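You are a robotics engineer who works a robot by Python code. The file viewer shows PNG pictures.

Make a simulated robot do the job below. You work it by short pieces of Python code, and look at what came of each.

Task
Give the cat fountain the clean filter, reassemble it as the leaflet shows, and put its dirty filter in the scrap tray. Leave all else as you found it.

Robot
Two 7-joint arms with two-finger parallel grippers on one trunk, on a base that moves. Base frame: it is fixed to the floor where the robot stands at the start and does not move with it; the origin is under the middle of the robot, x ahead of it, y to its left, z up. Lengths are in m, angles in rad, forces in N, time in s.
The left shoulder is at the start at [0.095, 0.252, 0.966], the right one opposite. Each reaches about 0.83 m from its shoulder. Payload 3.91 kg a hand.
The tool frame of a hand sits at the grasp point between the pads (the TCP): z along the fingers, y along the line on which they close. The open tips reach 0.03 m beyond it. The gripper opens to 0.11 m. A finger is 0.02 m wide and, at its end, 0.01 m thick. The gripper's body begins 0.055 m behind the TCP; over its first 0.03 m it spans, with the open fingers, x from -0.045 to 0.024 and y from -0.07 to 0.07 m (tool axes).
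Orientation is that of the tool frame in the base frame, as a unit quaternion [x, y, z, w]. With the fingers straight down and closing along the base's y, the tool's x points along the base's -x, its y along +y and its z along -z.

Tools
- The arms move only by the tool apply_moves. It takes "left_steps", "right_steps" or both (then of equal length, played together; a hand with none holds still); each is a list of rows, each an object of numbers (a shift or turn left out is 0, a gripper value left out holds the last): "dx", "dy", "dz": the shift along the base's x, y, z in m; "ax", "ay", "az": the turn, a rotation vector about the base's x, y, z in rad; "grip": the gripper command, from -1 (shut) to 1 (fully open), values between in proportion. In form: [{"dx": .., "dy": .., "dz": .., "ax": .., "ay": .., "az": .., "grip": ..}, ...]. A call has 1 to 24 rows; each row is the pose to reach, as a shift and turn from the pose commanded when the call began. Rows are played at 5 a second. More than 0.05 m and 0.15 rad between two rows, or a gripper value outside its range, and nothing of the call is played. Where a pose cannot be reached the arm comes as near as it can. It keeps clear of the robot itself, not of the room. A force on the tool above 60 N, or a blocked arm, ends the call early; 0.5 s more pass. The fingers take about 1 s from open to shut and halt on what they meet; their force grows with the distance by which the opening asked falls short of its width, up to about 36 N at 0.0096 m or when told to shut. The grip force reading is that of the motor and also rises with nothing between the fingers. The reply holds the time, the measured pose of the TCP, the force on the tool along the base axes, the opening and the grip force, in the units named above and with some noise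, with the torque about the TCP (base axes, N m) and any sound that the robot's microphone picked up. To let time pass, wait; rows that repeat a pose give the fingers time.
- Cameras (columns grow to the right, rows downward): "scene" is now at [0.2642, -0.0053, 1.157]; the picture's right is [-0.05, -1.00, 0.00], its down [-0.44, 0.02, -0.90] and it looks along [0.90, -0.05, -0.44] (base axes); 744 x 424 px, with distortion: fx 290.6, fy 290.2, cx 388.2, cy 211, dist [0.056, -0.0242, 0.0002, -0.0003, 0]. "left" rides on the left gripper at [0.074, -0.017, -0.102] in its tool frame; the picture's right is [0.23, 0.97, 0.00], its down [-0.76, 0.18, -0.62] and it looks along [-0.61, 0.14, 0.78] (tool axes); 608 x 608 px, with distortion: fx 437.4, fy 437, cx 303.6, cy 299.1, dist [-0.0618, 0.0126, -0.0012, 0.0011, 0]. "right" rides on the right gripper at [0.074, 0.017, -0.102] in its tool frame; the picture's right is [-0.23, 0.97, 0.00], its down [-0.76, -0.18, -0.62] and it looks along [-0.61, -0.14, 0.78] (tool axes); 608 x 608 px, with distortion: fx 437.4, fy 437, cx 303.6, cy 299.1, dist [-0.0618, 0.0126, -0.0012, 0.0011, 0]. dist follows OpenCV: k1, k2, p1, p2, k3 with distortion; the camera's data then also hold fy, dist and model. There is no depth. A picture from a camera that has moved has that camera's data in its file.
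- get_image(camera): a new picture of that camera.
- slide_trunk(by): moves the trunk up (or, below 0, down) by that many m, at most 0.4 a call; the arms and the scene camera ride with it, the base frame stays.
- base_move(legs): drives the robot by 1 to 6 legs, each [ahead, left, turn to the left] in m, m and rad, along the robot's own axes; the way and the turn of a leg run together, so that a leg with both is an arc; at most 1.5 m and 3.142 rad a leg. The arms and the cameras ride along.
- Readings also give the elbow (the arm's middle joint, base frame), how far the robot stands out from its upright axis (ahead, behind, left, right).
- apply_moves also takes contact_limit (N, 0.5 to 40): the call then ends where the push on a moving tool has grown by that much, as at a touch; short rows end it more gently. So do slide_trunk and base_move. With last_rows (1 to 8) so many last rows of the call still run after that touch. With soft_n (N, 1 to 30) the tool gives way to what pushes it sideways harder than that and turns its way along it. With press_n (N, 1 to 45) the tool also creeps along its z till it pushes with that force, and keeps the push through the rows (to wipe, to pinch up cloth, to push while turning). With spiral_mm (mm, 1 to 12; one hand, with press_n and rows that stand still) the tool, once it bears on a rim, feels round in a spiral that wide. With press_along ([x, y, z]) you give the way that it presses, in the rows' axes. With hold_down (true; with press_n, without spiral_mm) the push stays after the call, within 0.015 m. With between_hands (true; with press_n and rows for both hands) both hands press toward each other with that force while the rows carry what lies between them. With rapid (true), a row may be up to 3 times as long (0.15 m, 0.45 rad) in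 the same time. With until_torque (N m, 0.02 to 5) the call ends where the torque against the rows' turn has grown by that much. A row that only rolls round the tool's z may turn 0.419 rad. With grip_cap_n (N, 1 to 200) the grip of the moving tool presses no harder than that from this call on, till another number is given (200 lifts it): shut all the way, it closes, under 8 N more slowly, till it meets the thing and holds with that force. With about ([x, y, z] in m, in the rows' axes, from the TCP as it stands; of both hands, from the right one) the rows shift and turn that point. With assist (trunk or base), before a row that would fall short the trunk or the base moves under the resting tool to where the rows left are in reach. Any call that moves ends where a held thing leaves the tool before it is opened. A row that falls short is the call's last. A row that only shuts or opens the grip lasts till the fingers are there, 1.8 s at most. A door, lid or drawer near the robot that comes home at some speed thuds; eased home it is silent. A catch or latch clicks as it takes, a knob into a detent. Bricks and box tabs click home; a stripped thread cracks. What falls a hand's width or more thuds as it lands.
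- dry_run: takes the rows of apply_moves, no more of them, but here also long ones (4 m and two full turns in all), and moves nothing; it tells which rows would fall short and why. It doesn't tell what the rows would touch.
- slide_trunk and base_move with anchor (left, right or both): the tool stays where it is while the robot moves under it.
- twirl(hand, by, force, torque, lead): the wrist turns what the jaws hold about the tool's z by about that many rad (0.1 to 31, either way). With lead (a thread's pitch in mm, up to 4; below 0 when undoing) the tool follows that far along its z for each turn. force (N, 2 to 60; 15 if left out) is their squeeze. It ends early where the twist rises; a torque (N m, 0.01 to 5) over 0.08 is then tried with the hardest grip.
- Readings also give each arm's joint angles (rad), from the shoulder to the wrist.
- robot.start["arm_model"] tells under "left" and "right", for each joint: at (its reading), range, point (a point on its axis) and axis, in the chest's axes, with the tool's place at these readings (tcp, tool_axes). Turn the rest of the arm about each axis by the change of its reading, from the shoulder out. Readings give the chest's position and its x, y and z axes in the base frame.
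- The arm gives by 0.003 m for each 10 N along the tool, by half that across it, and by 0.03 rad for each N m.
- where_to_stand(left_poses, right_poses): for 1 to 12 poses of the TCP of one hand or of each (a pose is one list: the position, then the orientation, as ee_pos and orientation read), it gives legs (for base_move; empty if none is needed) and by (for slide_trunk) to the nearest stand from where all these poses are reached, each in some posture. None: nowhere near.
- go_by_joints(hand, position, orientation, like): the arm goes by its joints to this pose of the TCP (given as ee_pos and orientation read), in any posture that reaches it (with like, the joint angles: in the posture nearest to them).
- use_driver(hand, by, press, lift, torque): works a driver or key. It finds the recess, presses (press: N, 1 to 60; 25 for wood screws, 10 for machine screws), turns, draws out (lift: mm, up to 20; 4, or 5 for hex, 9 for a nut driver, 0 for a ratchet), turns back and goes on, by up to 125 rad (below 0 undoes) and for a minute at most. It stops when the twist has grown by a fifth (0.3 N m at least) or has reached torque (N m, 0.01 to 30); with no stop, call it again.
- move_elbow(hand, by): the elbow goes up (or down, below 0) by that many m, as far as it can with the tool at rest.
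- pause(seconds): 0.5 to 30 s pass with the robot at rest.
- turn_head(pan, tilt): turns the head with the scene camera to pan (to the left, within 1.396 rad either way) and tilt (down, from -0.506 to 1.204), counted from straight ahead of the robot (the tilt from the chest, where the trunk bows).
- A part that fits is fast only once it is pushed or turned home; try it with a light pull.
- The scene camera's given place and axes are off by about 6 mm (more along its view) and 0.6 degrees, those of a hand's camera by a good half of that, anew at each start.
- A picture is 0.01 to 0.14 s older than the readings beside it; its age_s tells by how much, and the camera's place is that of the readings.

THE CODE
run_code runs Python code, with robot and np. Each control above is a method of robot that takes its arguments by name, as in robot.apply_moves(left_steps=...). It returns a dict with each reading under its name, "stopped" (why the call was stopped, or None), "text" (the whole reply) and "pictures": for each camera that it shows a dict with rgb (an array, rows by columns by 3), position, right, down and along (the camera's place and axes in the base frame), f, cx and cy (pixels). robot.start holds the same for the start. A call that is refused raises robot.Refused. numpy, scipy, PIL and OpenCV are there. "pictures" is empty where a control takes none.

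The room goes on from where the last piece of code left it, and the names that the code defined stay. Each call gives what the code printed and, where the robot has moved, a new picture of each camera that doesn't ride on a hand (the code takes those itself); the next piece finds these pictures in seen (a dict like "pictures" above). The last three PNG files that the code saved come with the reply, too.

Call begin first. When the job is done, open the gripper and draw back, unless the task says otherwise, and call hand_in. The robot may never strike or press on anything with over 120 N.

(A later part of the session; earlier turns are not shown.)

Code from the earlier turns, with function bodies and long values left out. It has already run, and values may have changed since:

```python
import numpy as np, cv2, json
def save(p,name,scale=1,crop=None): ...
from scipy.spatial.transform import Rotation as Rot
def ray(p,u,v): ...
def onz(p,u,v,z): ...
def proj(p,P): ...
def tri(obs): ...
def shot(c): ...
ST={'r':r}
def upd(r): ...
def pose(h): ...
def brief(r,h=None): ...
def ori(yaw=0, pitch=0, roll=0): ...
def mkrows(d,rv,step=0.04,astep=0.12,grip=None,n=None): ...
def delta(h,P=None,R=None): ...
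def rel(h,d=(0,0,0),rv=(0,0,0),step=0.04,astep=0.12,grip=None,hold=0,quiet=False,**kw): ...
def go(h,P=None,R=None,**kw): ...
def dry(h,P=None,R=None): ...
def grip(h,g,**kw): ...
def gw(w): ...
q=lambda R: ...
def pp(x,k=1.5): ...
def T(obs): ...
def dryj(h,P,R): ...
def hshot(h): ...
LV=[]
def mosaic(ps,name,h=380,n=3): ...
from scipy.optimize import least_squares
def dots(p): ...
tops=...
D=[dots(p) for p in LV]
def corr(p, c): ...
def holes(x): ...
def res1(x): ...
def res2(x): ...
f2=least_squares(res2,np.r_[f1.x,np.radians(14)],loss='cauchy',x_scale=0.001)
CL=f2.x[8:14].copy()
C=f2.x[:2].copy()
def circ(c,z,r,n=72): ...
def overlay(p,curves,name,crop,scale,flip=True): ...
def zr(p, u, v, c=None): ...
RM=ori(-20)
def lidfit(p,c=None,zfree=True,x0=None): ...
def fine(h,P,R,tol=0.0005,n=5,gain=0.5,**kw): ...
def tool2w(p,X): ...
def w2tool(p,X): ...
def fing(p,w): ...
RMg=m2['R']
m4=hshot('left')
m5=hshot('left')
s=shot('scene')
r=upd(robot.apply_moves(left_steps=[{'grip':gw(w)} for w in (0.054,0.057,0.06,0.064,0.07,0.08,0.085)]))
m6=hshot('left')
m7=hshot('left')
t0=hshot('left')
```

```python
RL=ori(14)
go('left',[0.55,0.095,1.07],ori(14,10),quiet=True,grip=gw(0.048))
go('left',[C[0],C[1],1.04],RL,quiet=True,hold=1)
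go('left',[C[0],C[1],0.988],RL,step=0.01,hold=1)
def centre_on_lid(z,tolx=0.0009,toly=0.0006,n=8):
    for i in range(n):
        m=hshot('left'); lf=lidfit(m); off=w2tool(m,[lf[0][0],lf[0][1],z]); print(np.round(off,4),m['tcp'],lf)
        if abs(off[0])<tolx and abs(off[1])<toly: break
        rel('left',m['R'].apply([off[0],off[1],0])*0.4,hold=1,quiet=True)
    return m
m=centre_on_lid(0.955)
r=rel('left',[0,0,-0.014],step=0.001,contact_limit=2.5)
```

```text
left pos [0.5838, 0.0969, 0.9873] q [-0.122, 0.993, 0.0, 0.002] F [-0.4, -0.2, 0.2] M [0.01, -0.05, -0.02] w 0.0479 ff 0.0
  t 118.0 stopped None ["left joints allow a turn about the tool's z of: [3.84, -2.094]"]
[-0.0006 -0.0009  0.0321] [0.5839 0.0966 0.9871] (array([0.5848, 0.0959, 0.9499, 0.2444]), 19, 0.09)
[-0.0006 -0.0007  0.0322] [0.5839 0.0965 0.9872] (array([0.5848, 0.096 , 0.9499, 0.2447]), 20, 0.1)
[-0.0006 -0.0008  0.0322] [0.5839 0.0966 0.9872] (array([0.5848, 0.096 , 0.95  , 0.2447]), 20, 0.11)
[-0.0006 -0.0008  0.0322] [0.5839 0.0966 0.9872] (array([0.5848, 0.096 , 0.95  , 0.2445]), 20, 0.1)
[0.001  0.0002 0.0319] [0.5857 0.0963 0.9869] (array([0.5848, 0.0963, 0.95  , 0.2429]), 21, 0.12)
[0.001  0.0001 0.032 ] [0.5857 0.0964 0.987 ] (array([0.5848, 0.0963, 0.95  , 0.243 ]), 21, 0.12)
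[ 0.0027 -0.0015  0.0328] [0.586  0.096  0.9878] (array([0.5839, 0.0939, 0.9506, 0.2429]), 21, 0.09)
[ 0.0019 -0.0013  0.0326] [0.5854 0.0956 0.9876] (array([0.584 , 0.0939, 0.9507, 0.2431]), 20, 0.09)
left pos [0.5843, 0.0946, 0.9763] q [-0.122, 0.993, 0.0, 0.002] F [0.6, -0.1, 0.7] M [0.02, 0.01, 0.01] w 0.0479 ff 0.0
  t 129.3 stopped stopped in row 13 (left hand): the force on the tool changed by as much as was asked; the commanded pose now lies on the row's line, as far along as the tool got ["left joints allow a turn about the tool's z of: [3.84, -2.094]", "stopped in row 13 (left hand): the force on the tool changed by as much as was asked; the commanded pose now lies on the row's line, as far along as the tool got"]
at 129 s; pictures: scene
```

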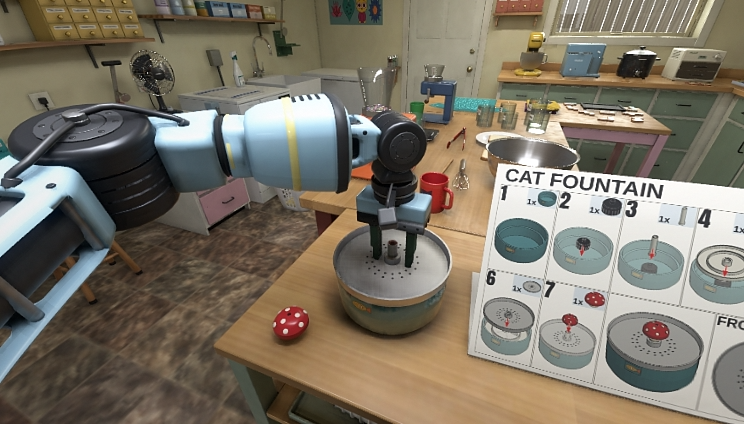

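```python
LV0=LV[:11]
def res3(x):
    out=[];H=holes(np.r_[x[:5],x[14]])
    for p,d,t in zip(LV0,D,tops):
        pc=corr(p,x[8:14]); uv=proj(pc,H)
        j=np.argmin(np.linalg.norm(d[:,None]-uv[None],axis=2),1)
        out+=list((uv[j]-d).ravel()); out+=list(2*(proj(pc,x[5:8])[0]-t))
    out+=list(x[8:11]/0.006)+list(x[11:14]/0.004)+[(x[2]-0.9467)*2000]*50
    return np.array(out)
f3=least_squares(res3,f2.x,loss='soft_l1',x_scale=0.001); print(np.round(f3.x,4),np.median(abs(f3.fun)))
rel('left',[0,0,0.0015],hold=1)
m=hshot('left'); lf=lidfit(m); print(lf,w2tool(m,[lf[0][0],lf[0][1],0.955]))
lf=lidfit(m,c=f3.x[8:14]); print(lf,w2tool(m,[lf[0][0],lf[0][1],0.952]))
pc=corr(m,f3.x[8:14])
overlay(pc,fing(m,0.0499)+[circ(lf[0],0.959,0.015),circ(lf[0],0.985,0.0085)],'l.png',(170,130,450,380),4);
```

```text
[ 5.8460e-01  9.6500e-02  9.4690e-01  3.6000e-02  4.6000e-02  5.8460e-01
  9.6400e-02  1.0108e+00 -4.2000e-03  8.0000e-03 -0.0000e+00 -0.0000e+00
  3.0000e-04  1.5000e-03  2.3770e-01] 0.4453652530373997
left pos [0.5854, 0.0934, 0.9785] q [-0.122, 0.993, 0.0, 0.002] F [0.3, 0.4, 0.1] M [-0.04, 0.0, 0.02] w 0.0478 ff 0.0
  t 129.8 stopped None ["left joints allow a turn about the tool's z of: [3.84, -2.094]"]
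(array([0.5854, 0.0964, 0.9506, 0.245 ]), 19, 0.11) [-0.00053552  0.00294649  0.02360088]
(array([0.5857, 0.0969, 0.9462, 0.2384]), 19, 0.08) [-0.00093572  0.00336047  0.02660229]
at 130 s; pictures: scene, l.png
```

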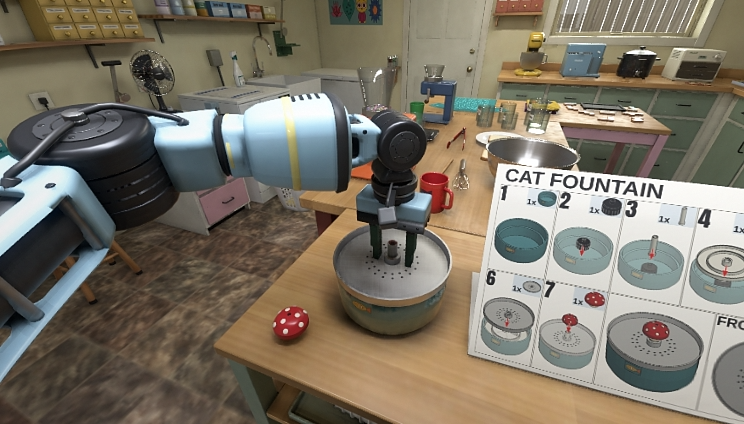

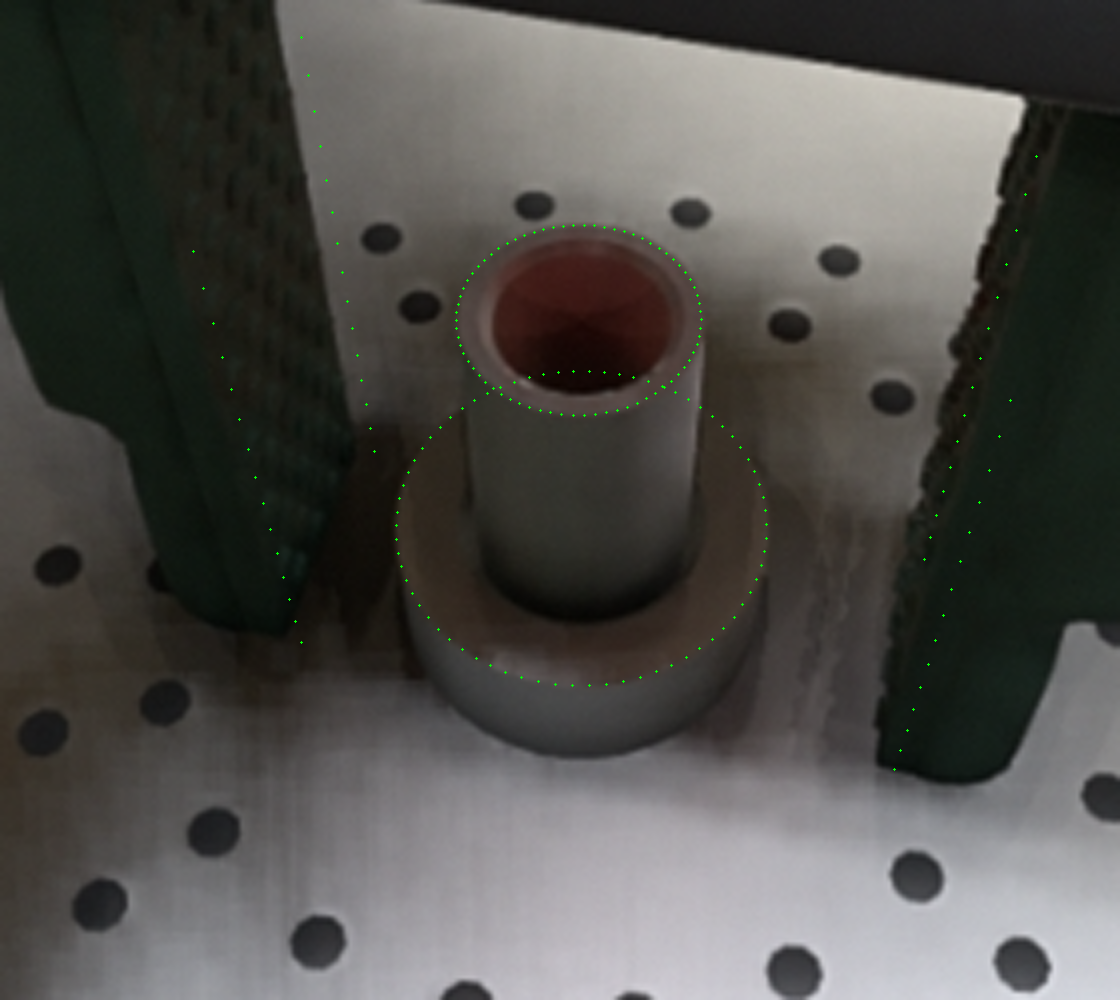

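```python
CL=f3.x[8:14].copy(); C=f3.x[:2].copy()
def lidfit(p,c=None,x0=None):
    pc=corr(p,CL if c is None else c)
    im=p['rgb'].astype(np.float32); g=im.mean(2)
    bg=cv2.medianBlur(g.astype(np.uint8),31).astype(np.float32)
    m=((g<bg*0.7)&(bg>70)).astype(np.uint8); m[380:]=0
    n,lab,st,ce=cv2.connectedComponentsWithStats(m)
    d=np.array([ce[i] for i in range(1,n) if 14<st[i,4]<220 and max(st[i,2:4])<19 and st[i,4]>0.65*st[i,2]*st[i,3]])
    def res(x):
        uv=proj(pc,holes(np.r_[x[:3],0.036,0.046,x[3]]))
        j=np.argmin(np.linalg.norm(d[:,None]-uv[None],axis=2),1); return (uv[j]-d).ravel()
    f=least_squares(res,np.r_[C,0.9467,0.238] if x0 is None else x0,loss='cauchy',x_scale=0.001)
    return np.round(f.x,4),len(d),round(float(np.median(abs(f.fun))),2)
for i in range(5):
    m=hshot('left'); lf=lidfit(m); off=w2tool(m,[lf[0][0],lf[0][1],0.952])-[0,0.001,0]; print(np.round(off,4),m['tcp'],lf)
    if abs(off[0])<0.0015 and abs(off[1])<0.0009: break
    rel('left',m['R'].apply([off[0]*0.3,off[1]*0.45,0]),hold=1,quiet=True)
```

```text
[-0.0003  0.0022  0.0266] [0.5855 0.0934 0.9786] (array([0.5851, 0.0966, 0.9474, 0.2382]), 18, 0.06)
[-0.0024 -0.0003  0.0276] [0.583  0.0943 0.9796] (array([0.5853, 0.0956, 0.9489, 0.2363]), 21, 0.11)
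[-0.0002 -0.0003  0.0279] [0.5846 0.0962 0.9799] (array([0.5847, 0.0969, 0.9475, 0.2383]), 19, 0.04)
at 133 s; pictures: scene
```

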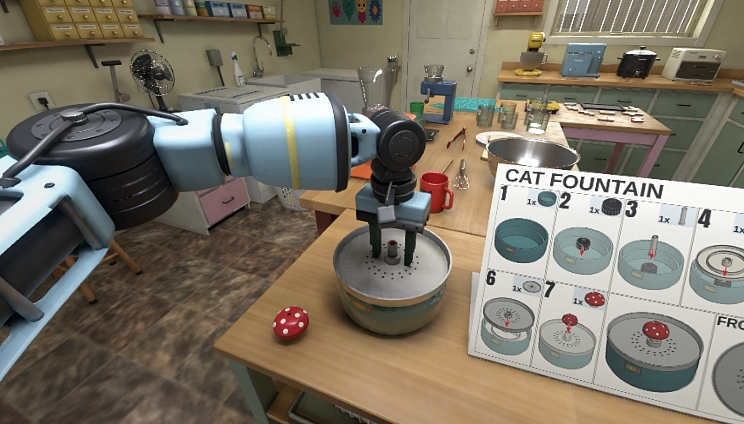

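```python
rel('left',[0,0,-0.0015],hold=1)
m=hshot('left'); lf=lidfit(m); print(np.round(w2tool(m,[lf[0][0],lf[0][1],0.952])-[0,0.001,0],4))
grip('left',gw(0.038))
grip('left',-1,grip_cap_n=28)
d0=hshot('left'); brief(ST['r'],'left'); PL=d0['tcp'].copy(); RLg=d0['R']; print(lidfit(d0))
r=rel('left',[0,0,0.006],step=0.001,hold=2,contact_limit=8)
d1=hshot('left'); print(lidfit(d1,x0=np.r_[C,0.952,0.238]))
save(np.hstack([d0['rgb'][:400,100:520][::-1,::-1],d1['rgb'][:400,100:520][::-1,::-1]]),'l.png',2)
s=shot('scene'); save(s,'a.png',5,(310,180,470,340))
```

```text
left pos [0.584, 0.0956, 0.9785] q [-0.122, 0.993, 0.0, 0.002] F [-0.3, -0.9, 0.3] M [0.0, 0.01, -0.01] w 0.0478 ff 0.0
  t 133.5 stopped None ["left joints allow a turn about the tool's z of: [3.84, -2.094]"]
[-0.0006 -0.0011  0.0265]
left pos [0.5839, 0.0957, 0.9785] q [-0.122, 0.993, 0.0, 0.002] F [0.9, 0.8, -0.3] M [0.01, -0.02, 0.01] w 0.0375 ff 0.2
  t 134.8 stopped None ["left joints allow a turn about the tool's z of: [3.84, -2.094]"]
left pos [0.5839, 0.0958, 0.9785] q [-0.122, 0.993, 0.0, 0.002] F [0.4, 0.9, -0.5] M [0.01, -0.02, 0.0] w 0.0289 ff 24.9
  t 135.7 stopped None ["left joints allow a turn about the tool's z of: [3.84, -2.094]"]
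left pos [0.5839, 0.0958, 0.9785] q [-0.122, 0.993, 0.0, 0.002] F [0.4, -0.4, 0.5] M [-0.03, -0.02, -0.02] w 0.0288 ff 24.9
  t 136.2 stopped None []
(array([0.5846, 0.0957, 0.9471, 0.2364]), 20, 0.07)
left pos [0.5843, 0.0955, 0.9851] q [-0.122, 0.993, 0.0, 0.002] F [0.5, -0.8, -1.8] M [-0.04, 0.0, -0.01] w 0.0288 ff 25.0
  t 138.0 stopped None ["left joints allow a turn about the tool's z of: [3.84, -2.094]"]
(array([0.5833, 0.0967, 0.9543, 0.2359]), 21, 0.09)
at 139 s; pictures: scene, l.png, a.png
```

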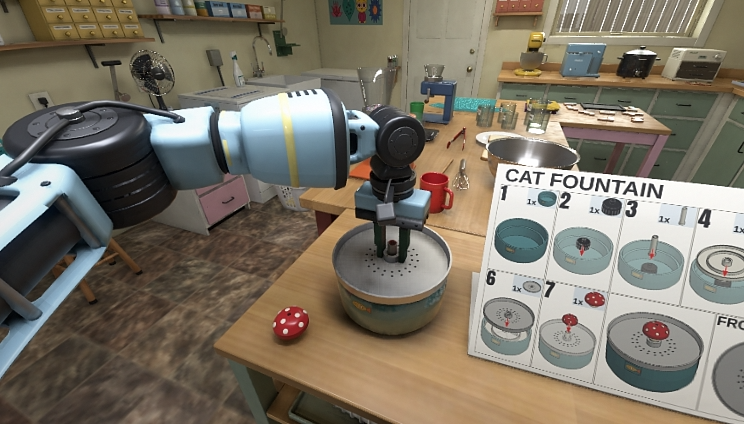

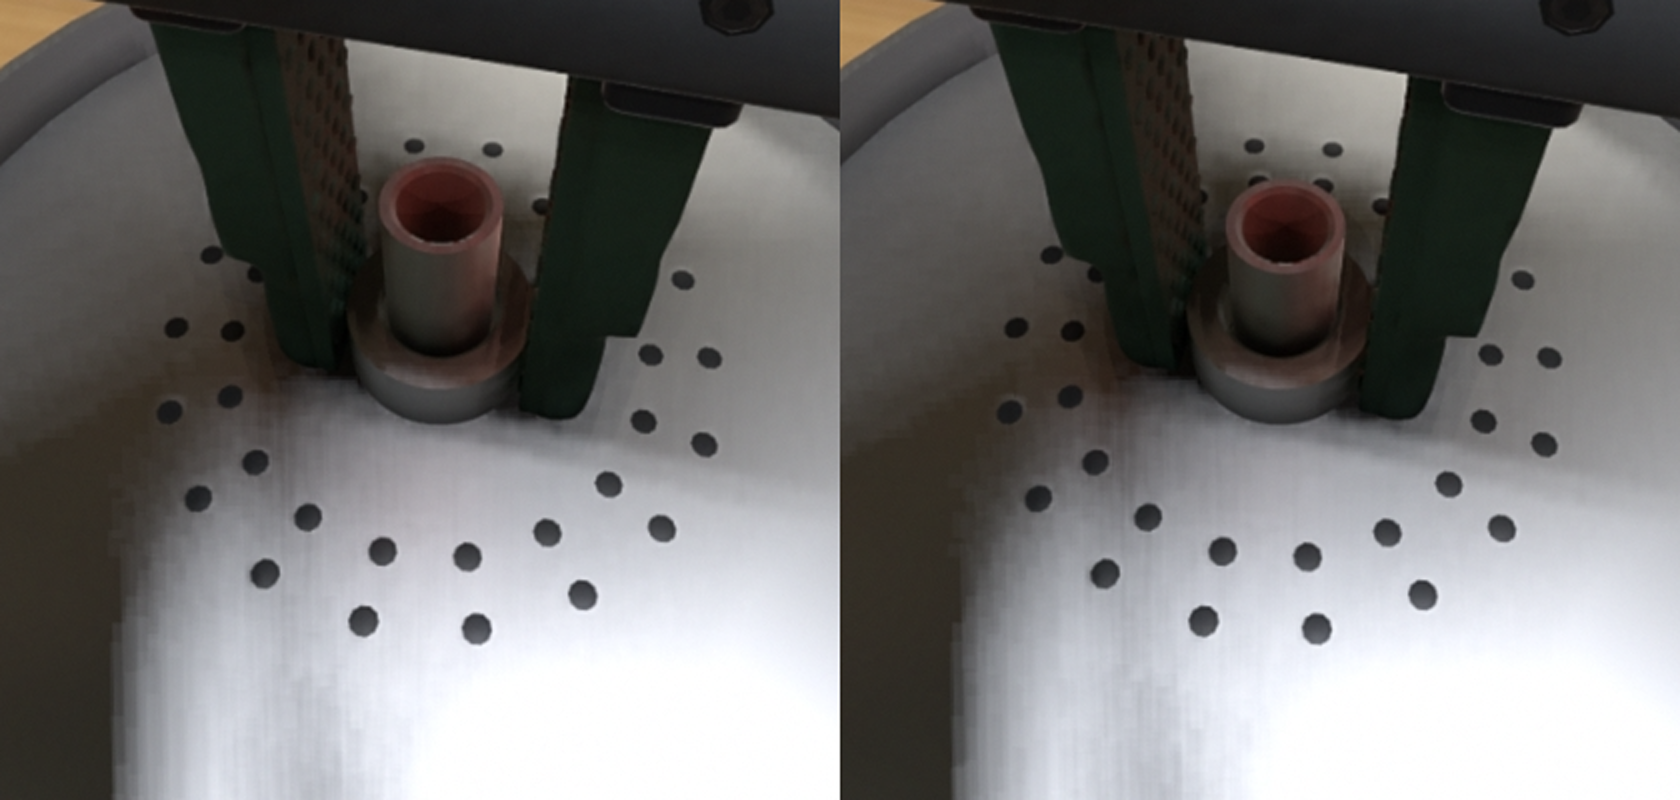

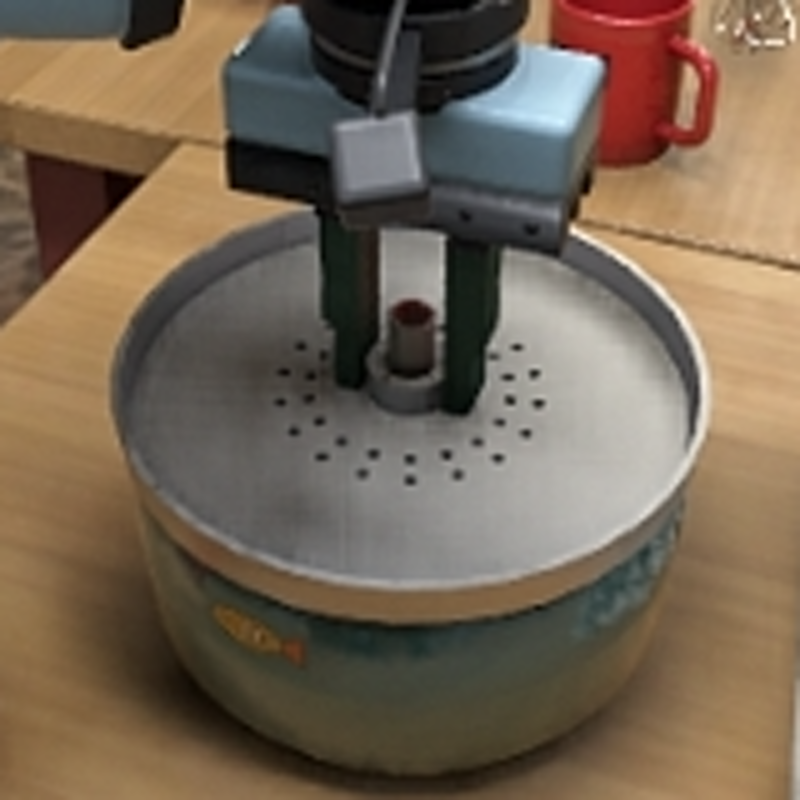

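```python
DL=[d0,d1]
for dz in (0.012,0.008,0.008,0.01,0.012):
    r=rel('left',[0,0,dz],step=0.002,contact_limit=5)
    DL.append(hshot('left'))
    if r['stopped']: break
save(np.hstack([p['rgb'][170:330,230:370][::-1,::-1] for p in DL[2:]]),'l.png',2.5)
s=shot('scene'); save(s,'a.png',5,(310,160,470,340))
```

```text
left pos [0.5856, 0.0934, 0.997] q [-0.122, 0.993, 0.0, 0.002] F [-0.4, -0.2, -1.0] M [0.06, -0.02, 0.05] w 0.0288 ff 24.3
  t 140.0 stopped None ["left joints allow a turn about the tool's z of: [3.84, -2.094]"]
left pos [0.5832, 0.0948, 1.0048] q [-0.122, 0.993, 0.0, 0.002] F [-0.1, 0.2, -1.9] M [0.01, 0.02, 0.0] w 0.0288 ff 24.5
  t 141.7 stopped None ["left joints allow a turn about the tool's z of: [3.84, -2.443]"]
left pos [0.5839, 0.0946, 1.0114] q [-0.122, 0.993, 0.0, 0.002] F [0.6, -0.4, -2.1] M [-0.02, -0.01, 0.02] w 0.0288 ff 24.2
  t 143.3 stopped None ["left joints allow a turn about the tool's z of: [3.84, -2.443]"]
left pos [0.5848, 0.0938, 1.0213] q [-0.122, 0.993, 0.0, 0.002] F [0.4, -0.6, -1.7] M [0.0, -0.01, -0.01] w 0.0288 ff 24.7
  t 145.1 stopped None ["left joints allow a turn about the tool's z of: [3.84, -2.443]"]
left pos [0.5834, 0.0943, 1.0346] q [-0.122, 0.993, 0.0, 0.002] F [-0.2, 0.5, -1.4] M [0.02, -0.01, 0.01] w 0.0288 ff 24.8
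  t 147.2 stopped None ["left joints allow a turn about the tool's z of: [3.84, -2.443]"]
at 148 s; pictures: scene, l.png, a.png
```

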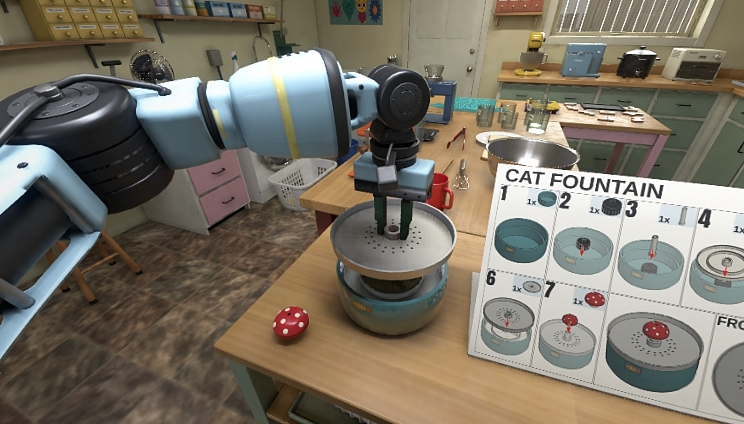

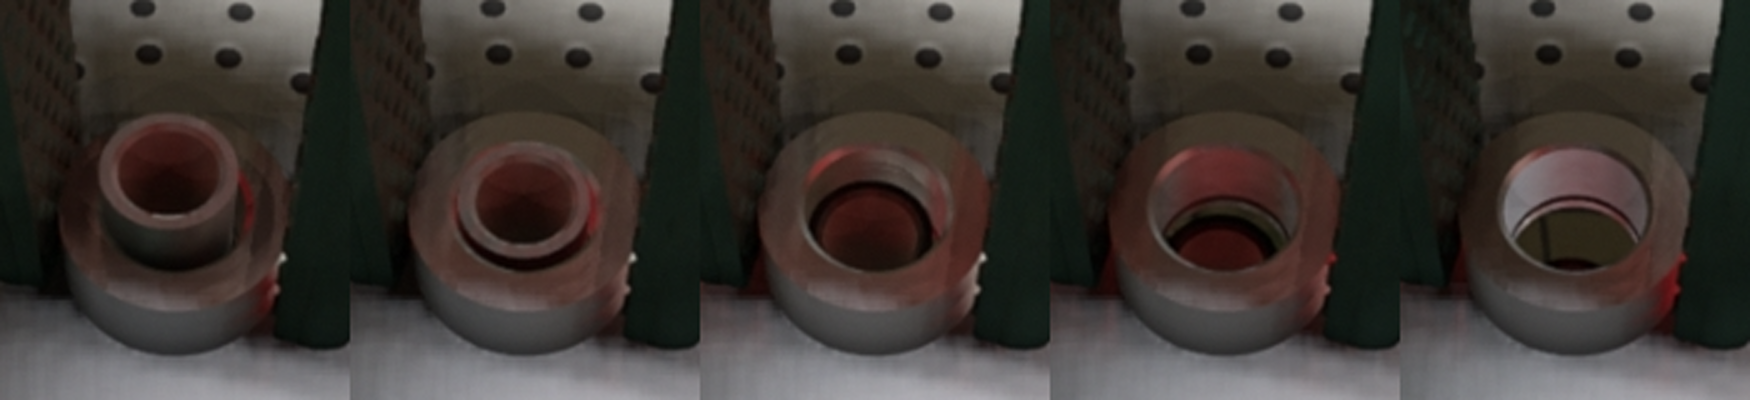

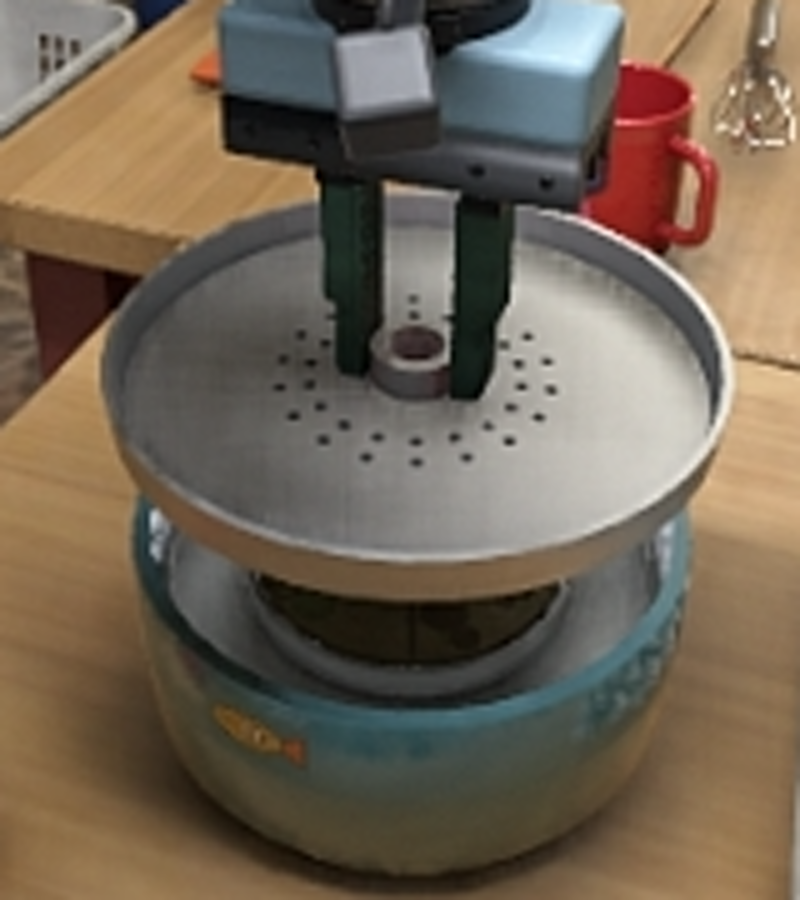

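```python
rel('left',[0,0,0.035],step=0.012,quiet=True)
dry('left',[0.48,0.33,1.10],RLg)
go('left',[0.48,0.33,1.10],RLg,step=0.02)
d2=hshot('left'); save(d2,'l.png')
s8=shot('scene'); save(s8,'a.png',6,(320,200,470,340))
```

```text
left [0.48, 0.33, 1.1] every row is in reach
left pos [0.4791, 0.3295, 1.1012] q [-0.122, 0.992, 0.003, 0.001] F [0.4, -0.1, -0.7] M [-0.03, -0.07, 0.0] w 0.0288 ff 24.3
  t 151.7 stopped None ["left joints allow a turn about the tool's z of: [3.316, -2.618]"]
at 152 s; pictures: scene, l.png, a.png
```

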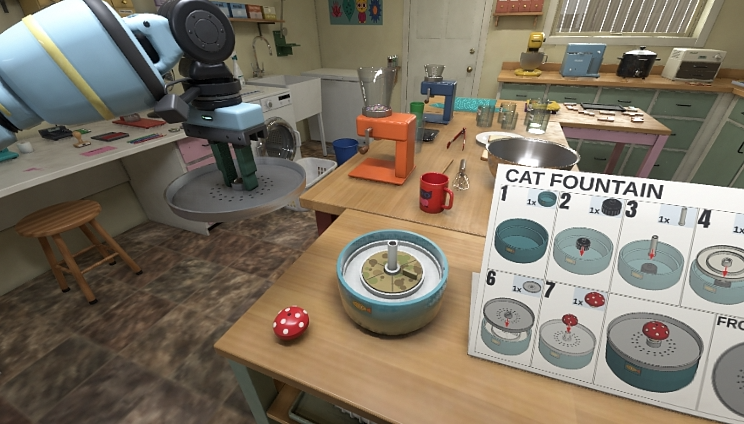

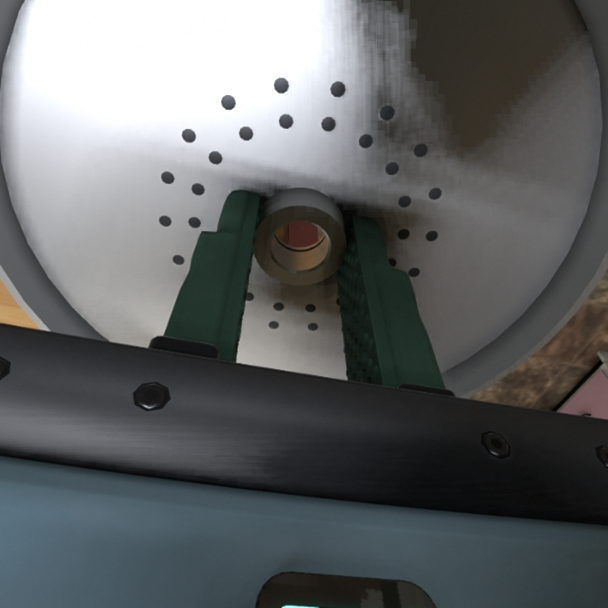

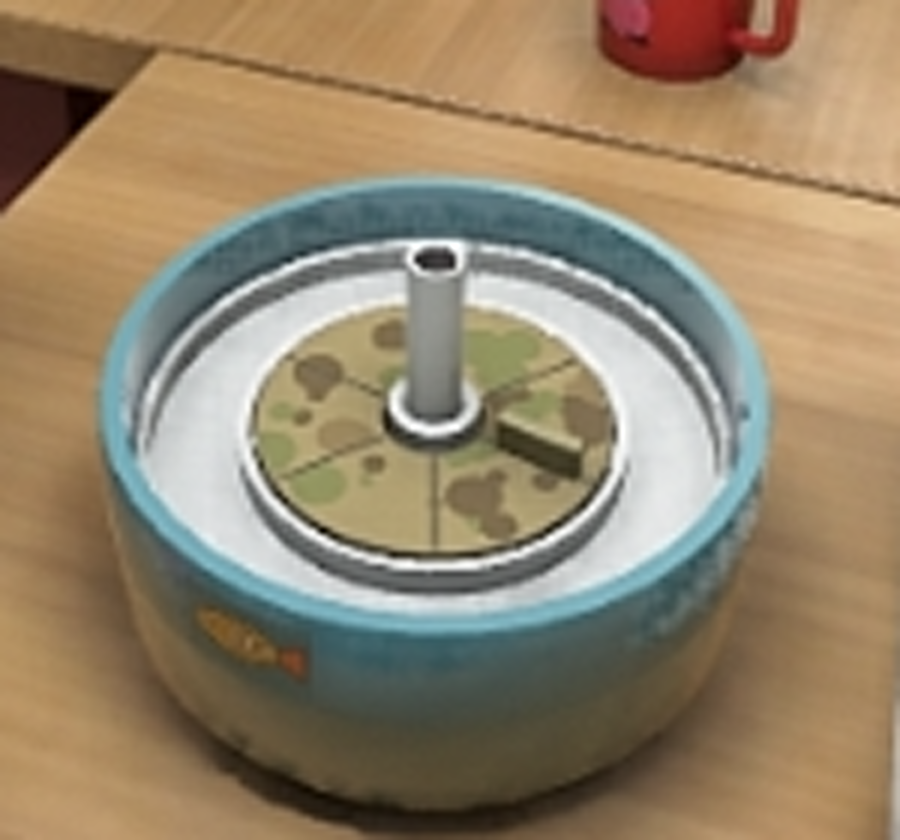

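```python
print(proj(s8,[[C[0],C[1],0.985]]), (pp(436,6)+320,pp(260,6)+200))
for z in (0.93,0.94): print(onz(s8,pp(502,6)+320,pp(418,6)+200,z),onz(s8,pp(583,6)+320,pp(455,6)+200,z),onz(s8,pp(436,6)+320,pp(408,6)+200,z))
print(robot.where_to_stand(right_poses=[[0.578,0.057,0.955]+q(ori(80)),[0.578,0.057,1.08]+q(ori(80)),[0.585,0.097,1.08]+q(ori(80)),[0.585,0.097,1.06]+q(ori(30))])['text'])
print(robot.where_to_stand(right_poses=[[0.87,-0.56,0.92]+q(ori(14)),[0.87,-0.56,1.0]+q(ori(14)),[0.65,-0.62,0.9]+q(ori(14))])['text'])
print(ST['r']['text'])
```

```text
[[393.39177949 246.88604054]] (392.25, 242.91666666666666)
[0.59764782 0.08260235 0.93      ] [0.59758732 0.05413865 0.93      ] [0.59003603 0.10193728 0.93      ]
[0.58830359 0.07723637 0.94      ] [0.58824471 0.04953292 0.94      ] [0.58089511 0.09605487 0.94      ]
legs: [[0.075, 0.075, 0.0], [0.0, 0.0, 0.262]]
by: 0.0
legs: [[0.075, -0.225, 0.0], [0.0, 0.0, 0.262]]
by: 0.0
time_s: 152.2
left_ee_pos: [0.4793, 0.3294, 1.1012]
left_orientation: [-0.122, 0.993, 0.003, 0.0]
left_force: [0.6, -0.3, -1.8]
left_mean force: [0.13, -0.27, -1.26]
left_moment: [0.0, -0.03, 0.03]
left_grip_width: 0.0288
left_finger_force: 24.2
left_joint angles: [2.538, 0.958, -1.735, 1.381, 1.785, -1.836, 0.433]
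left_elbow: [0.1857, 0.3531, 1.2034]
right_ee_pos: [0.5949, -0.5314, 1.1719]
right_orientation: [-0.121, 0.993, 0.002, 0.0]
right_force: [-0.3, 0.3, 0.4]
right_mean force: [0.13, 0.27, -0.24]
right_moment: [0.05, 0.0, 0.02]
right_grip_width: 0.11
right_finger_force: 0.0
right_joint angles: [0.145, 2.147, 0.632, 1.559, 2.117, -1.758, 0.319]
right_elbow: [0.3287, -0.6661, 1.288]
trunk travel left (down, up): [-0.377, 0.137]
robot x, y, heading: [0.05, -0.1971, 0.24]
stands out: [0.593, 0.299, 0.575, 0.597]
chest position: [0.0994, -0.1878, 1.1224]
chest axes: [[0.8515, 0.2082, -0.4813], [-0.2375, 0.9714, -0.0001], [0.4676, 0.1144, 0.8765]]
head pan, tilt: [0.351, 0.552]
at 152 s; pictures: scene
```

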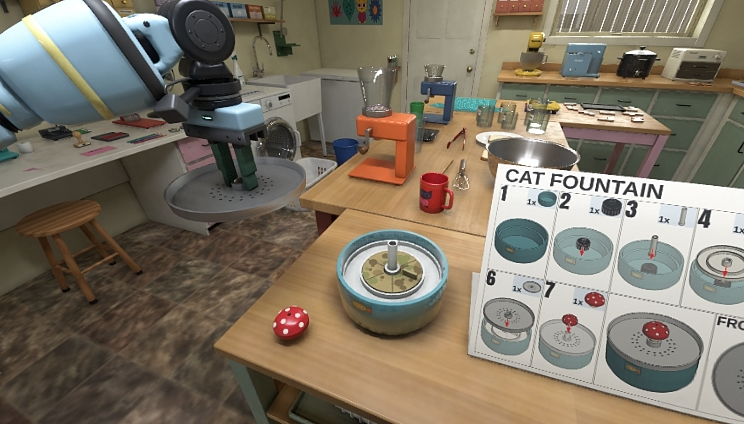

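```python
r=upd(robot.base_move(legs=[[0.015,0.30,0]]));print(r['text'])
r=upd(robot.turn_head(pan=-0.15,tilt=0.6))
dry('right',[0.56,0.0,1.12],ori(80))
dry('right',[0.585,0.057,1.08],ori(90))
dry('right',[0.585,0.057,0.955],ori(90))
```

```text
time_s: 155.3
left_ee_pos: [0.4283, 0.6253, 1.102]
left_orientation: [-0.119, 0.993, 0.003, 0.0]
left_force: [-0.1, 0.1, -1.8]
left_moment: [-0.01, 0.02, 0.04]
left_grip_width: 0.0288
left_finger_force: 24.8
left_joint angles: [2.538, 0.958, -1.735, 1.381, 1.785, -1.836, 0.433]
left_elbow: [0.1362, 0.654, 1.2083]
right_ee_pos: [0.5384, -0.2357, 1.1726]
right_orientation: [-0.117, 0.993, 0.002, 0.001]
right_force: [-0.2, -0.2, -0.4]
right_moment: [-0.04, 0.01, -0.01]
right_grip_width: 0.11
right_finger_force: 0.1
right_joint angles: [0.145, 2.147, 0.632, 1.559, 2.117, -1.758, 0.319]
right_elbow: [0.2706, -0.3702, 1.2891]
trunk travel left (down, up): [-0.378, 0.137]
robot x, y, heading: [-0.0069, 0.0951, 0.235]
stands out: [0.594, 0.298, 0.575, 0.596]
chest position: [0.0439, 0.111, 1.1222]
chest axes: [[0.8525, 0.2022, -0.482], [-0.2311, 0.9729, -0.0006], [0.4688, 0.1119, 0.8762]]
head pan, tilt: [0.351, 0.552]
right [0.56, 0.0, 1.12] every row is in reach
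right [0.585, 0.057, 1.08] right hand would fall short: row 12 (row 12: joint 2 at its end (1 is at the shoulder); short by 0.021 m and 0.087 rad; another posture of the arm reaches the last pose; with assist the robot looks for a place from which the rows are in reach)
right [0.585, 0.057, 0.955] every row is in reach
at 157 s; pictures: scene
```

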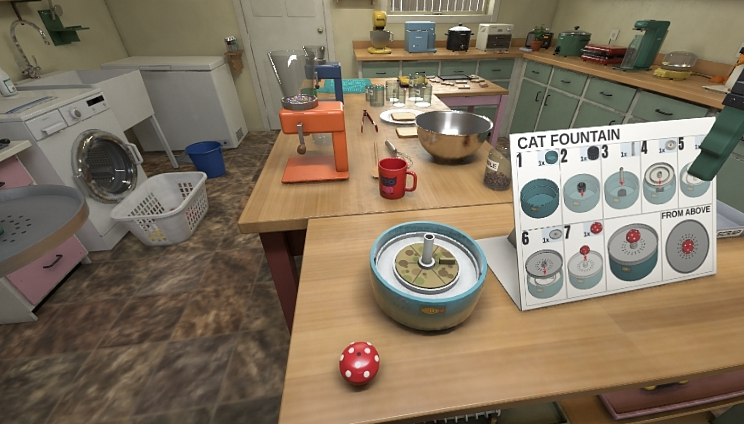

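```python
r=upd(robot.move_elbow(hand='right',by=-0.1));print(r['right_joint angles'],r['right_elbow'],r['stopped']); brief(r,'right')
dry('right',[0.585,0.057,1.08],ori(90))
dry('right',[0.585,0.097,1.08],ori(90))
dry('right',[0.585,0.097,1.08],ori(30))
dry('right',[0.585,0.057,0.955],ori(90))
```

```text
[-0.284, 2.0, 1.297, 1.553, 1.895, -2.011, 0.442] [0.306, -0.3849, 1.223] None
right pos [0.536, -0.2361, 1.1718] q [-0.117, 0.993, 0.002, 0.001] F [-0.2, 1.1, -0.1] M [-0.02, 0.01, -0.01] w 0.11 ff 0.1
  t 158.3 stopped None ['right hand out of reach, approached as far as the arm can: row 1']
right [0.585, 0.057, 1.08] right hand would fall short: row 12 (row 12: joint 2 at its end (1 is at the shoulder); short by 0.021 m and 0.087 rad; another posture of the arm reaches the last pose; with assist the robot looks for a place from which the rows are in reach)
right [0.585, 0.097, 1.08] right hand would fall short: row 10, 11, 12 (row 10: joint 2 at its end (1 is at the shoulder); short by 0.004 m and 0.017 rad; another posture of the arm reaches the last pose; with assist the robot looks for a place from which the rows are in reach)
right [0.585, 0.097, 1.08] right hand would fall short: row 8, 9 (row 8: joint 2 at its end (1 is at the shoulder); short by 0.022 m and 0.017 rad; another posture of the arm reaches the last pose; with assist the robot looks for a place from which the rows are in reach)
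right [0.585, 0.057, 0.955] every row is in reach
at 158 s; pictures: scene
```

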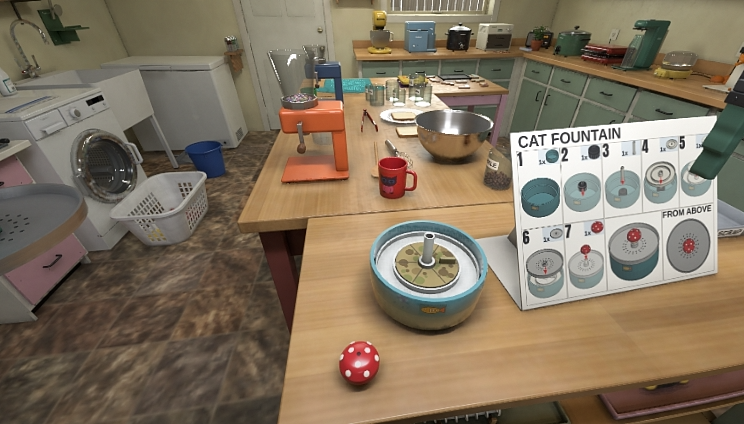

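```python
go('right',[0.45,-0.30,1.19],ori(14),step=0.03)
print(ST['r']['right_joint angles'])
try:
    r=upd(robot.go_by_joints(hand='right',position=[0.47,-0.22,1.18],orientation=q(ori(30)),like=[2.5,0.8,-1.6,1.5,1.9,-1.85,0.6])); print(r['text'])
except robot.Refused as e: print('refused',e)
```

```text
right pos [0.4495, -0.2992, 1.1894] q [-0.122, 0.992, 0.0, 0.001] F [0.0, 0.3, 0.6] M [0.02, 0.0, 0.02] w 0.11 ff 0.1
  t 159.6 stopped None ["right joints allow a turn about the tool's z of: [3.142, -3.316]"]
[0.548, 1.894, 0.511, 1.747, 2.032, -2.023, 0.351]
time_s: 161.1
left_ee_pos: [0.4265, 0.6239, 1.102]
left_orientation: [-0.119, 0.993, 0.004, 0.0]
left_force: [0.3, -0.5, -1.5]
left_moment: [0.01, 0.01, 0.0]
left_grip_width: 0.0288
left_finger_force: 24.8
left_joint angles: [2.539, 0.958, -1.735, 1.379, 1.785, -1.838, 0.433]
left_elbow: [0.1326, 0.6545, 1.2043]
right_ee_pos: [0.4692, -0.2189, 1.1809]
right_orientation: [-0.262, 0.965, -0.002, -0.001]
right_force: [-0.4, 0.0, -0.2]
right_moment: [0.01, -0.01, 0.01]
right_grip_width: 0.11
right_finger_force: 0.0
right_joint angles: [0.522, 2.288, 0.239, 1.805, 2.323, -1.611, 0.038]
right_elbow: [0.1995, -0.3667, 1.3372]
trunk travel left (down, up): [-0.378, 0.137]
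robot x, y, heading: [-0.007, 0.0949, 0.235]
stands out: [0.593, 0.299, 0.575, 0.576]
chest position: [0.0423, 0.1105, 1.1216]
chest axes: [[0.8526, 0.2025, -0.4818], [-0.2311, 0.9729, 0.0], [0.4687, 0.1114, 0.8763]]
head pan, tilt: [-0.148, 0.6]
at 161 s; pictures: scene
```

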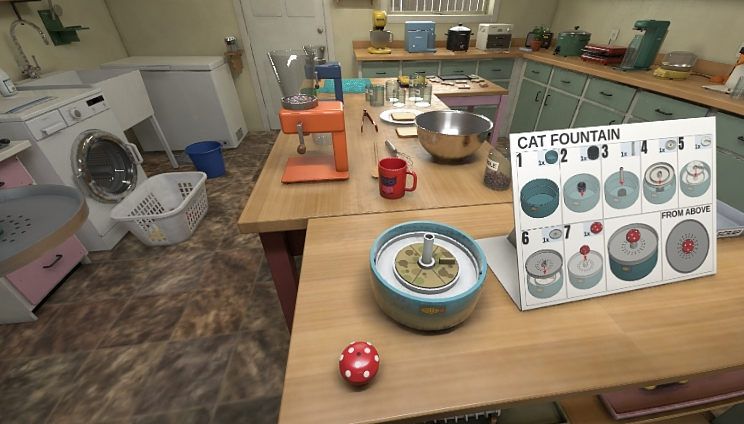

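```python
AM=robot.start['arm_model']
def chest():
    r=ST['r']; A=np.array(r['chest axes']).T; return np.array(r['chest position']),Rot.from_matrix(A)
def fk(h,qq,ch=None):
    m=AM[h]; R=Rot.identity(); t=np.zeros(3); pts=[]
    for i in range(7):
        p=np.array(m['point'][i]); pts.append(R.apply(p)+t)
        Ri=Rot.from_rotvec(np.array(m['axis'][i])*(qq[i]-m['at'][i])); ti=p-Ri.apply(p)
        t=R.apply(ti)+t; R=R*Ri
    cp,cR=chest() if ch is None else ch
    return cp+cR.apply(R.apply(m['tcp'])+t), cR*R*Rot.from_matrix(np.array(m['tool_axes']).T), cp+cR.apply(np.array(pts))
a=fk('right',ST['r']['right_joint angles']); print(a[0],a[1].as_quat(),a[2][3])
def ik(h,P,R,q0,ch=None):
    rg=np.array(AM[h]['range']); ch=chest() if ch is None else ch
    def res(x):
        p,r_,_=fk(h,x,ch); return np.r_[(p-P)*10,(r_*R.inv()).as_rotvec()*2,(x-q0)*0.01]
    f=least_squares(res,np.clip(q0,rg[:,0]+0.06,rg[:,1]-0.06),bounds=(rg[:,0]+0.05,rg[:,1]-0.05),max_nfev=40)
    return np.round(f.x,2),round(float(np.linalg.norm(f.fun[:6]))/10,4),np.round(fk(h,f.x,ch)[2][3],3)
for P,R in [([0.47,-0.22,1.18],ori(30)),([0.52,-0.1,1.12],ori(60)),([0.585,0.057,1.08],ori(90)),([0.585,0.057,0.955],ori(90)),([0.5,-0.3,1.08],ori(14))]:
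    print(P,ik('right',np.array(P),R,np.array([2.5,0.8,-1.6,1.5,1.9,-1.85,0.6])),ik('right',np.array(P),R,np.array([0.2,2.2,0.6,1.5,2.1,-1.75,0.3])))
```

```text
[ 0.46890648 -0.21931962  1.17925426] [-2.60804227e-01  9.65390361e-01 -1.61178227e-03  8.84176820e-05] [ 0.19857354 -0.36433588  1.33660436]
[0.47, -0.22, 1.18] (array([ 2.92,  1.27, -1.8 ,  1.84,  1.99, -1.96,  0.36]), 0.0274, array([ 0.275, -0.411,  1.202])) (array([ 0.33,  2.05,  0.63,  1.8 ,  2.15, -1.83,  0.21]), 0.0, array([ 0.236, -0.397,  1.275]))
[0.52, -0.1, 1.12] (array([ 2.5 ,  0.99, -1.53,  1.78,  1.9 , -1.9 ,  0.04]), 0.0, array([ 0.362, -0.341,  1.2  ])) (array([-0.05,  2.3 ,  0.79,  1.78,  2.18, -1.54, -0.15]), 0.0, array([ 0.31 , -0.326,  1.303]))
[0.585, 0.057, 1.08] (array([ 2.37,  0.53, -1.56,  1.4 ,  1.8 , -1.77, -0.44]), 0.0, array([ 0.431, -0.202,  1.202])) (array([-0.76,  2.52,  1.57,  1.53,  1.81, -1.68, -0.41]), 0.0228, array([ 0.423, -0.234,  1.2  ]))
[0.585, 0.057, 0.955] (array([ 2.2 ,  0.58, -1.67,  1.52,  1.68, -1.55, -0.4 ]), 0.0, array([ 0.439, -0.215,  1.148])) (array([-1.  ,  2.52,  1.57,  1.58,  1.62, -1.57, -0.38]), 0.0113, array([ 0.436, -0.23 ,  1.131]))
[0.5, -0.3, 1.08] (array([ 2.75,  1.45, -1.83,  1.79,  1.75, -1.96,  0.36]), 0.0, array([ 0.25 , -0.435,  1.149])) (array([ 0.32,  1.79,  0.48,  1.79,  1.85, -1.8 ,  0.32]), 0.0, array([ 0.233, -0.434,  1.192]))
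at 161 s; pictures: none, as the robot has not moved
```

```python
Ps=np.array([0.47,-0.33,1.05])
go('right',Ps,ori(14),step=0.03)
qa=np.array(ST['r']['right_joint angles']); qb,e,_=ik('right',Ps,ori(14),np.array([2.6,1.4,-1.8,1.7,1.75,-1.85,0.36])); print(qa,qb,e)
dev=np.array([fk('right',qa+(qb-qa)*t)[0]-Ps for t in np.linspace(0,1,9)]); print(np.round(dev,3))
if e<0.002 and np.abs(dev).max()<0.12:
    try:
        r=upd(robot.go_by_joints(hand='right',position=[float(x) for x in Ps],orientation=q(ori(14)),like=[float(x) for x in qb])); print(r['text'])
    except robot.Refused as ex: print('refused',ex)
```

```text
right pos [0.4709, -0.3323, 1.048] q [-0.121, 0.993, 0.002, 0.0] F [-0.3, 0.1, 0.6] M [-0.01, -0.01, 0.0] w 0.11 ff 0.1
  t 162.7 stopped None ["right joints allow a turn about the tool's z of: [3.142, -3.142]"]
[ 0.78   2.04  -0.274  1.887  2.014 -1.463  0.152] [ 2.37  1.6  -1.46  1.89  1.69 -1.96  0.3 ] 0.0001
[[-0.    -0.002 -0.002]
 [-0.014 -0.021 -0.005]
 [-0.023 -0.031 -0.012]
 [-0.028 -0.035 -0.019]
 [-0.027 -0.032 -0.025]
 [-0.023 -0.026 -0.027]
 [-0.016 -0.017 -0.024]
 [-0.008 -0.008 -0.015]
 [-0.    -0.     0.001]]
time_s: 166.4
left_ee_pos: [0.4267, 0.624, 1.1019]
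left_orientation: [-0.119, 0.993, 0.004, 0.0]
left_force: [0.5, 0.4, -1.4]
left_moment: [-0.01, -0.02, 0.0]
left_grip_width: 0.0288
left_finger_force: 25.1
left_joint angles: [2.56, 0.953, -1.74, 1.374, 1.792, -1.847, 0.431]
left_elbow: [0.1331, 0.651, 1.2046]
right_ee_pos: [0.4685, -0.3299, 1.05]
right_orientation: [-0.121, 0.993, 0.0, 0.001]
right_force: [-0.4, 0.2, 0.1]
right_moment: [-0.03, -0.01, 0.0]
right_grip_width: 0.11
right_finger_force: 0.1
right_joint angles: [1.909, 1.606, -0.99, 1.89, 1.712, -1.957, 0.305]
right_elbow: [0.2107, -0.4489, 1.1213]
trunk travel left (down, up): [-0.378, 0.137]
robot x, y, heading: [-0.007, 0.0949, 0.235]
stands out: [0.593, 0.3, 0.574, 0.646]
chest position: [0.0437, 0.1094, 1.1163]
chest axes: [[0.8488, 0.2016, -0.4888], [-0.2311, 0.9729, -0.0001], [0.4756, 0.1131, 0.8724]]
head pan, tilt: [-0.148, 0.6]
at 166 s; pictures: scene
```

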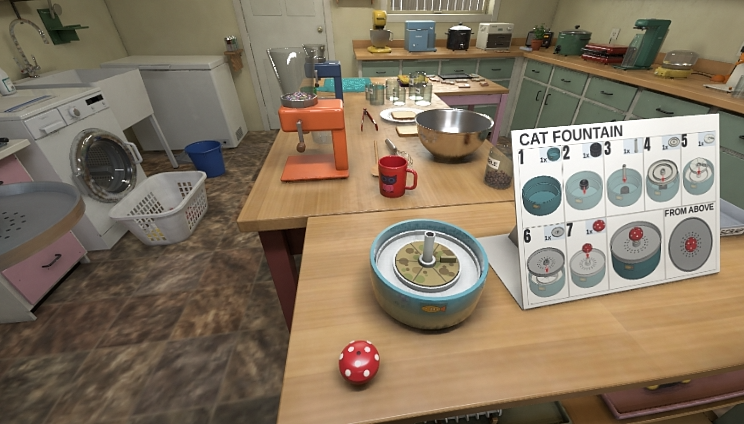

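```python
dry('right',[0.49,-0.1,1.08],ori(40))
dry('right',[0.585,0.097,1.08],ori(30))
dry('right',[0.585,0.057,1.08],ori(90))
go('right',[0.49,-0.1,1.08],ori(30),step=0.03); print(ST['r']['right_joint angles'])
RV=[]
for P,R in [([0.55,0.08,1.06],ori(20)),([0.585,0.097,1.05],ori(55)),([0.58,0.07,1.05],ori(90))]:
    dry('right',P,R)
    go('right',P,R,step=0.03); print(ST['r']['right_joint angles'],ST['r']['right_elbow']); RV.append(hshot('right'))
mosaic(RV,'r.png')
```

```text
right [0.49, -0.1, 1.08] every row is in reach
right [0.585, 0.097, 1.08] every row is in reach
right [0.585, 0.057, 1.08] every row is in reach
right pos [0.4932, -0.1011, 1.0816] q [-0.258, 0.966, 0.0, -0.003] F [-0.1, 0.6, 1.4] M [0.02, 0.05, 0.03] w 0.11 ff 0.0
  t 168.5 stopped None ["right joints allow a turn about the tool's z of: [2.269, -3.665]"]
[2.32, 1.058, -1.367, 1.953, 1.854, -1.909, 0.667]
right [0.55, 0.08, 1.06] every row is in reach
right pos [0.5477, 0.0809, 1.0555] q [-0.175, 0.984, -0.002, 0.003] F [-0.1, 1.1, -0.1] M [0.01, 0.03, -0.02] w 0.11 ff 0.0
  t 170.3 stopped None ["right joints allow a turn about the tool's z of: [2.094, -3.84]"]
[2.299, 0.525, -1.499, 1.567, 1.761, -1.754, 0.946] [0.4381, -0.1998, 1.1811]
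right [0.585, 0.097, 1.05] every row is in reach
right pos [0.5851, 0.0989, 1.0525] q [-0.46, 0.888, 0.0, -0.003] F [1.0, 0.6, 0.5] M [-0.02, -0.05, 0.0] w 0.11 ff 0.0
  t 172.3 stopped None ["right joints allow a turn about the tool's z of: [2.793, -3.142]"]
[2.265, 0.429, -1.487, 1.354, 1.712, -1.772, 0.225] [0.4452, -0.1695, 1.1772]
right [0.58, 0.07, 1.05] every row is in reach
right pos [0.5812, 0.0689, 1.0512] q [0.709, -0.705, -0.002, 0.002] F [-0.2, 0.0, -0.6] M [0.01, 0.01, 0.01] w 0.11 ff 0.1
  t 174.5 stopped None ["right joints allow a turn about the tool's z of: [3.491, -2.618]"]
[2.248, 0.517, -1.447, 1.442, 1.702, -1.799, -0.394] [0.4389, -0.1974, 1.1677]
at 175 s; pictures: scene, r.png
```

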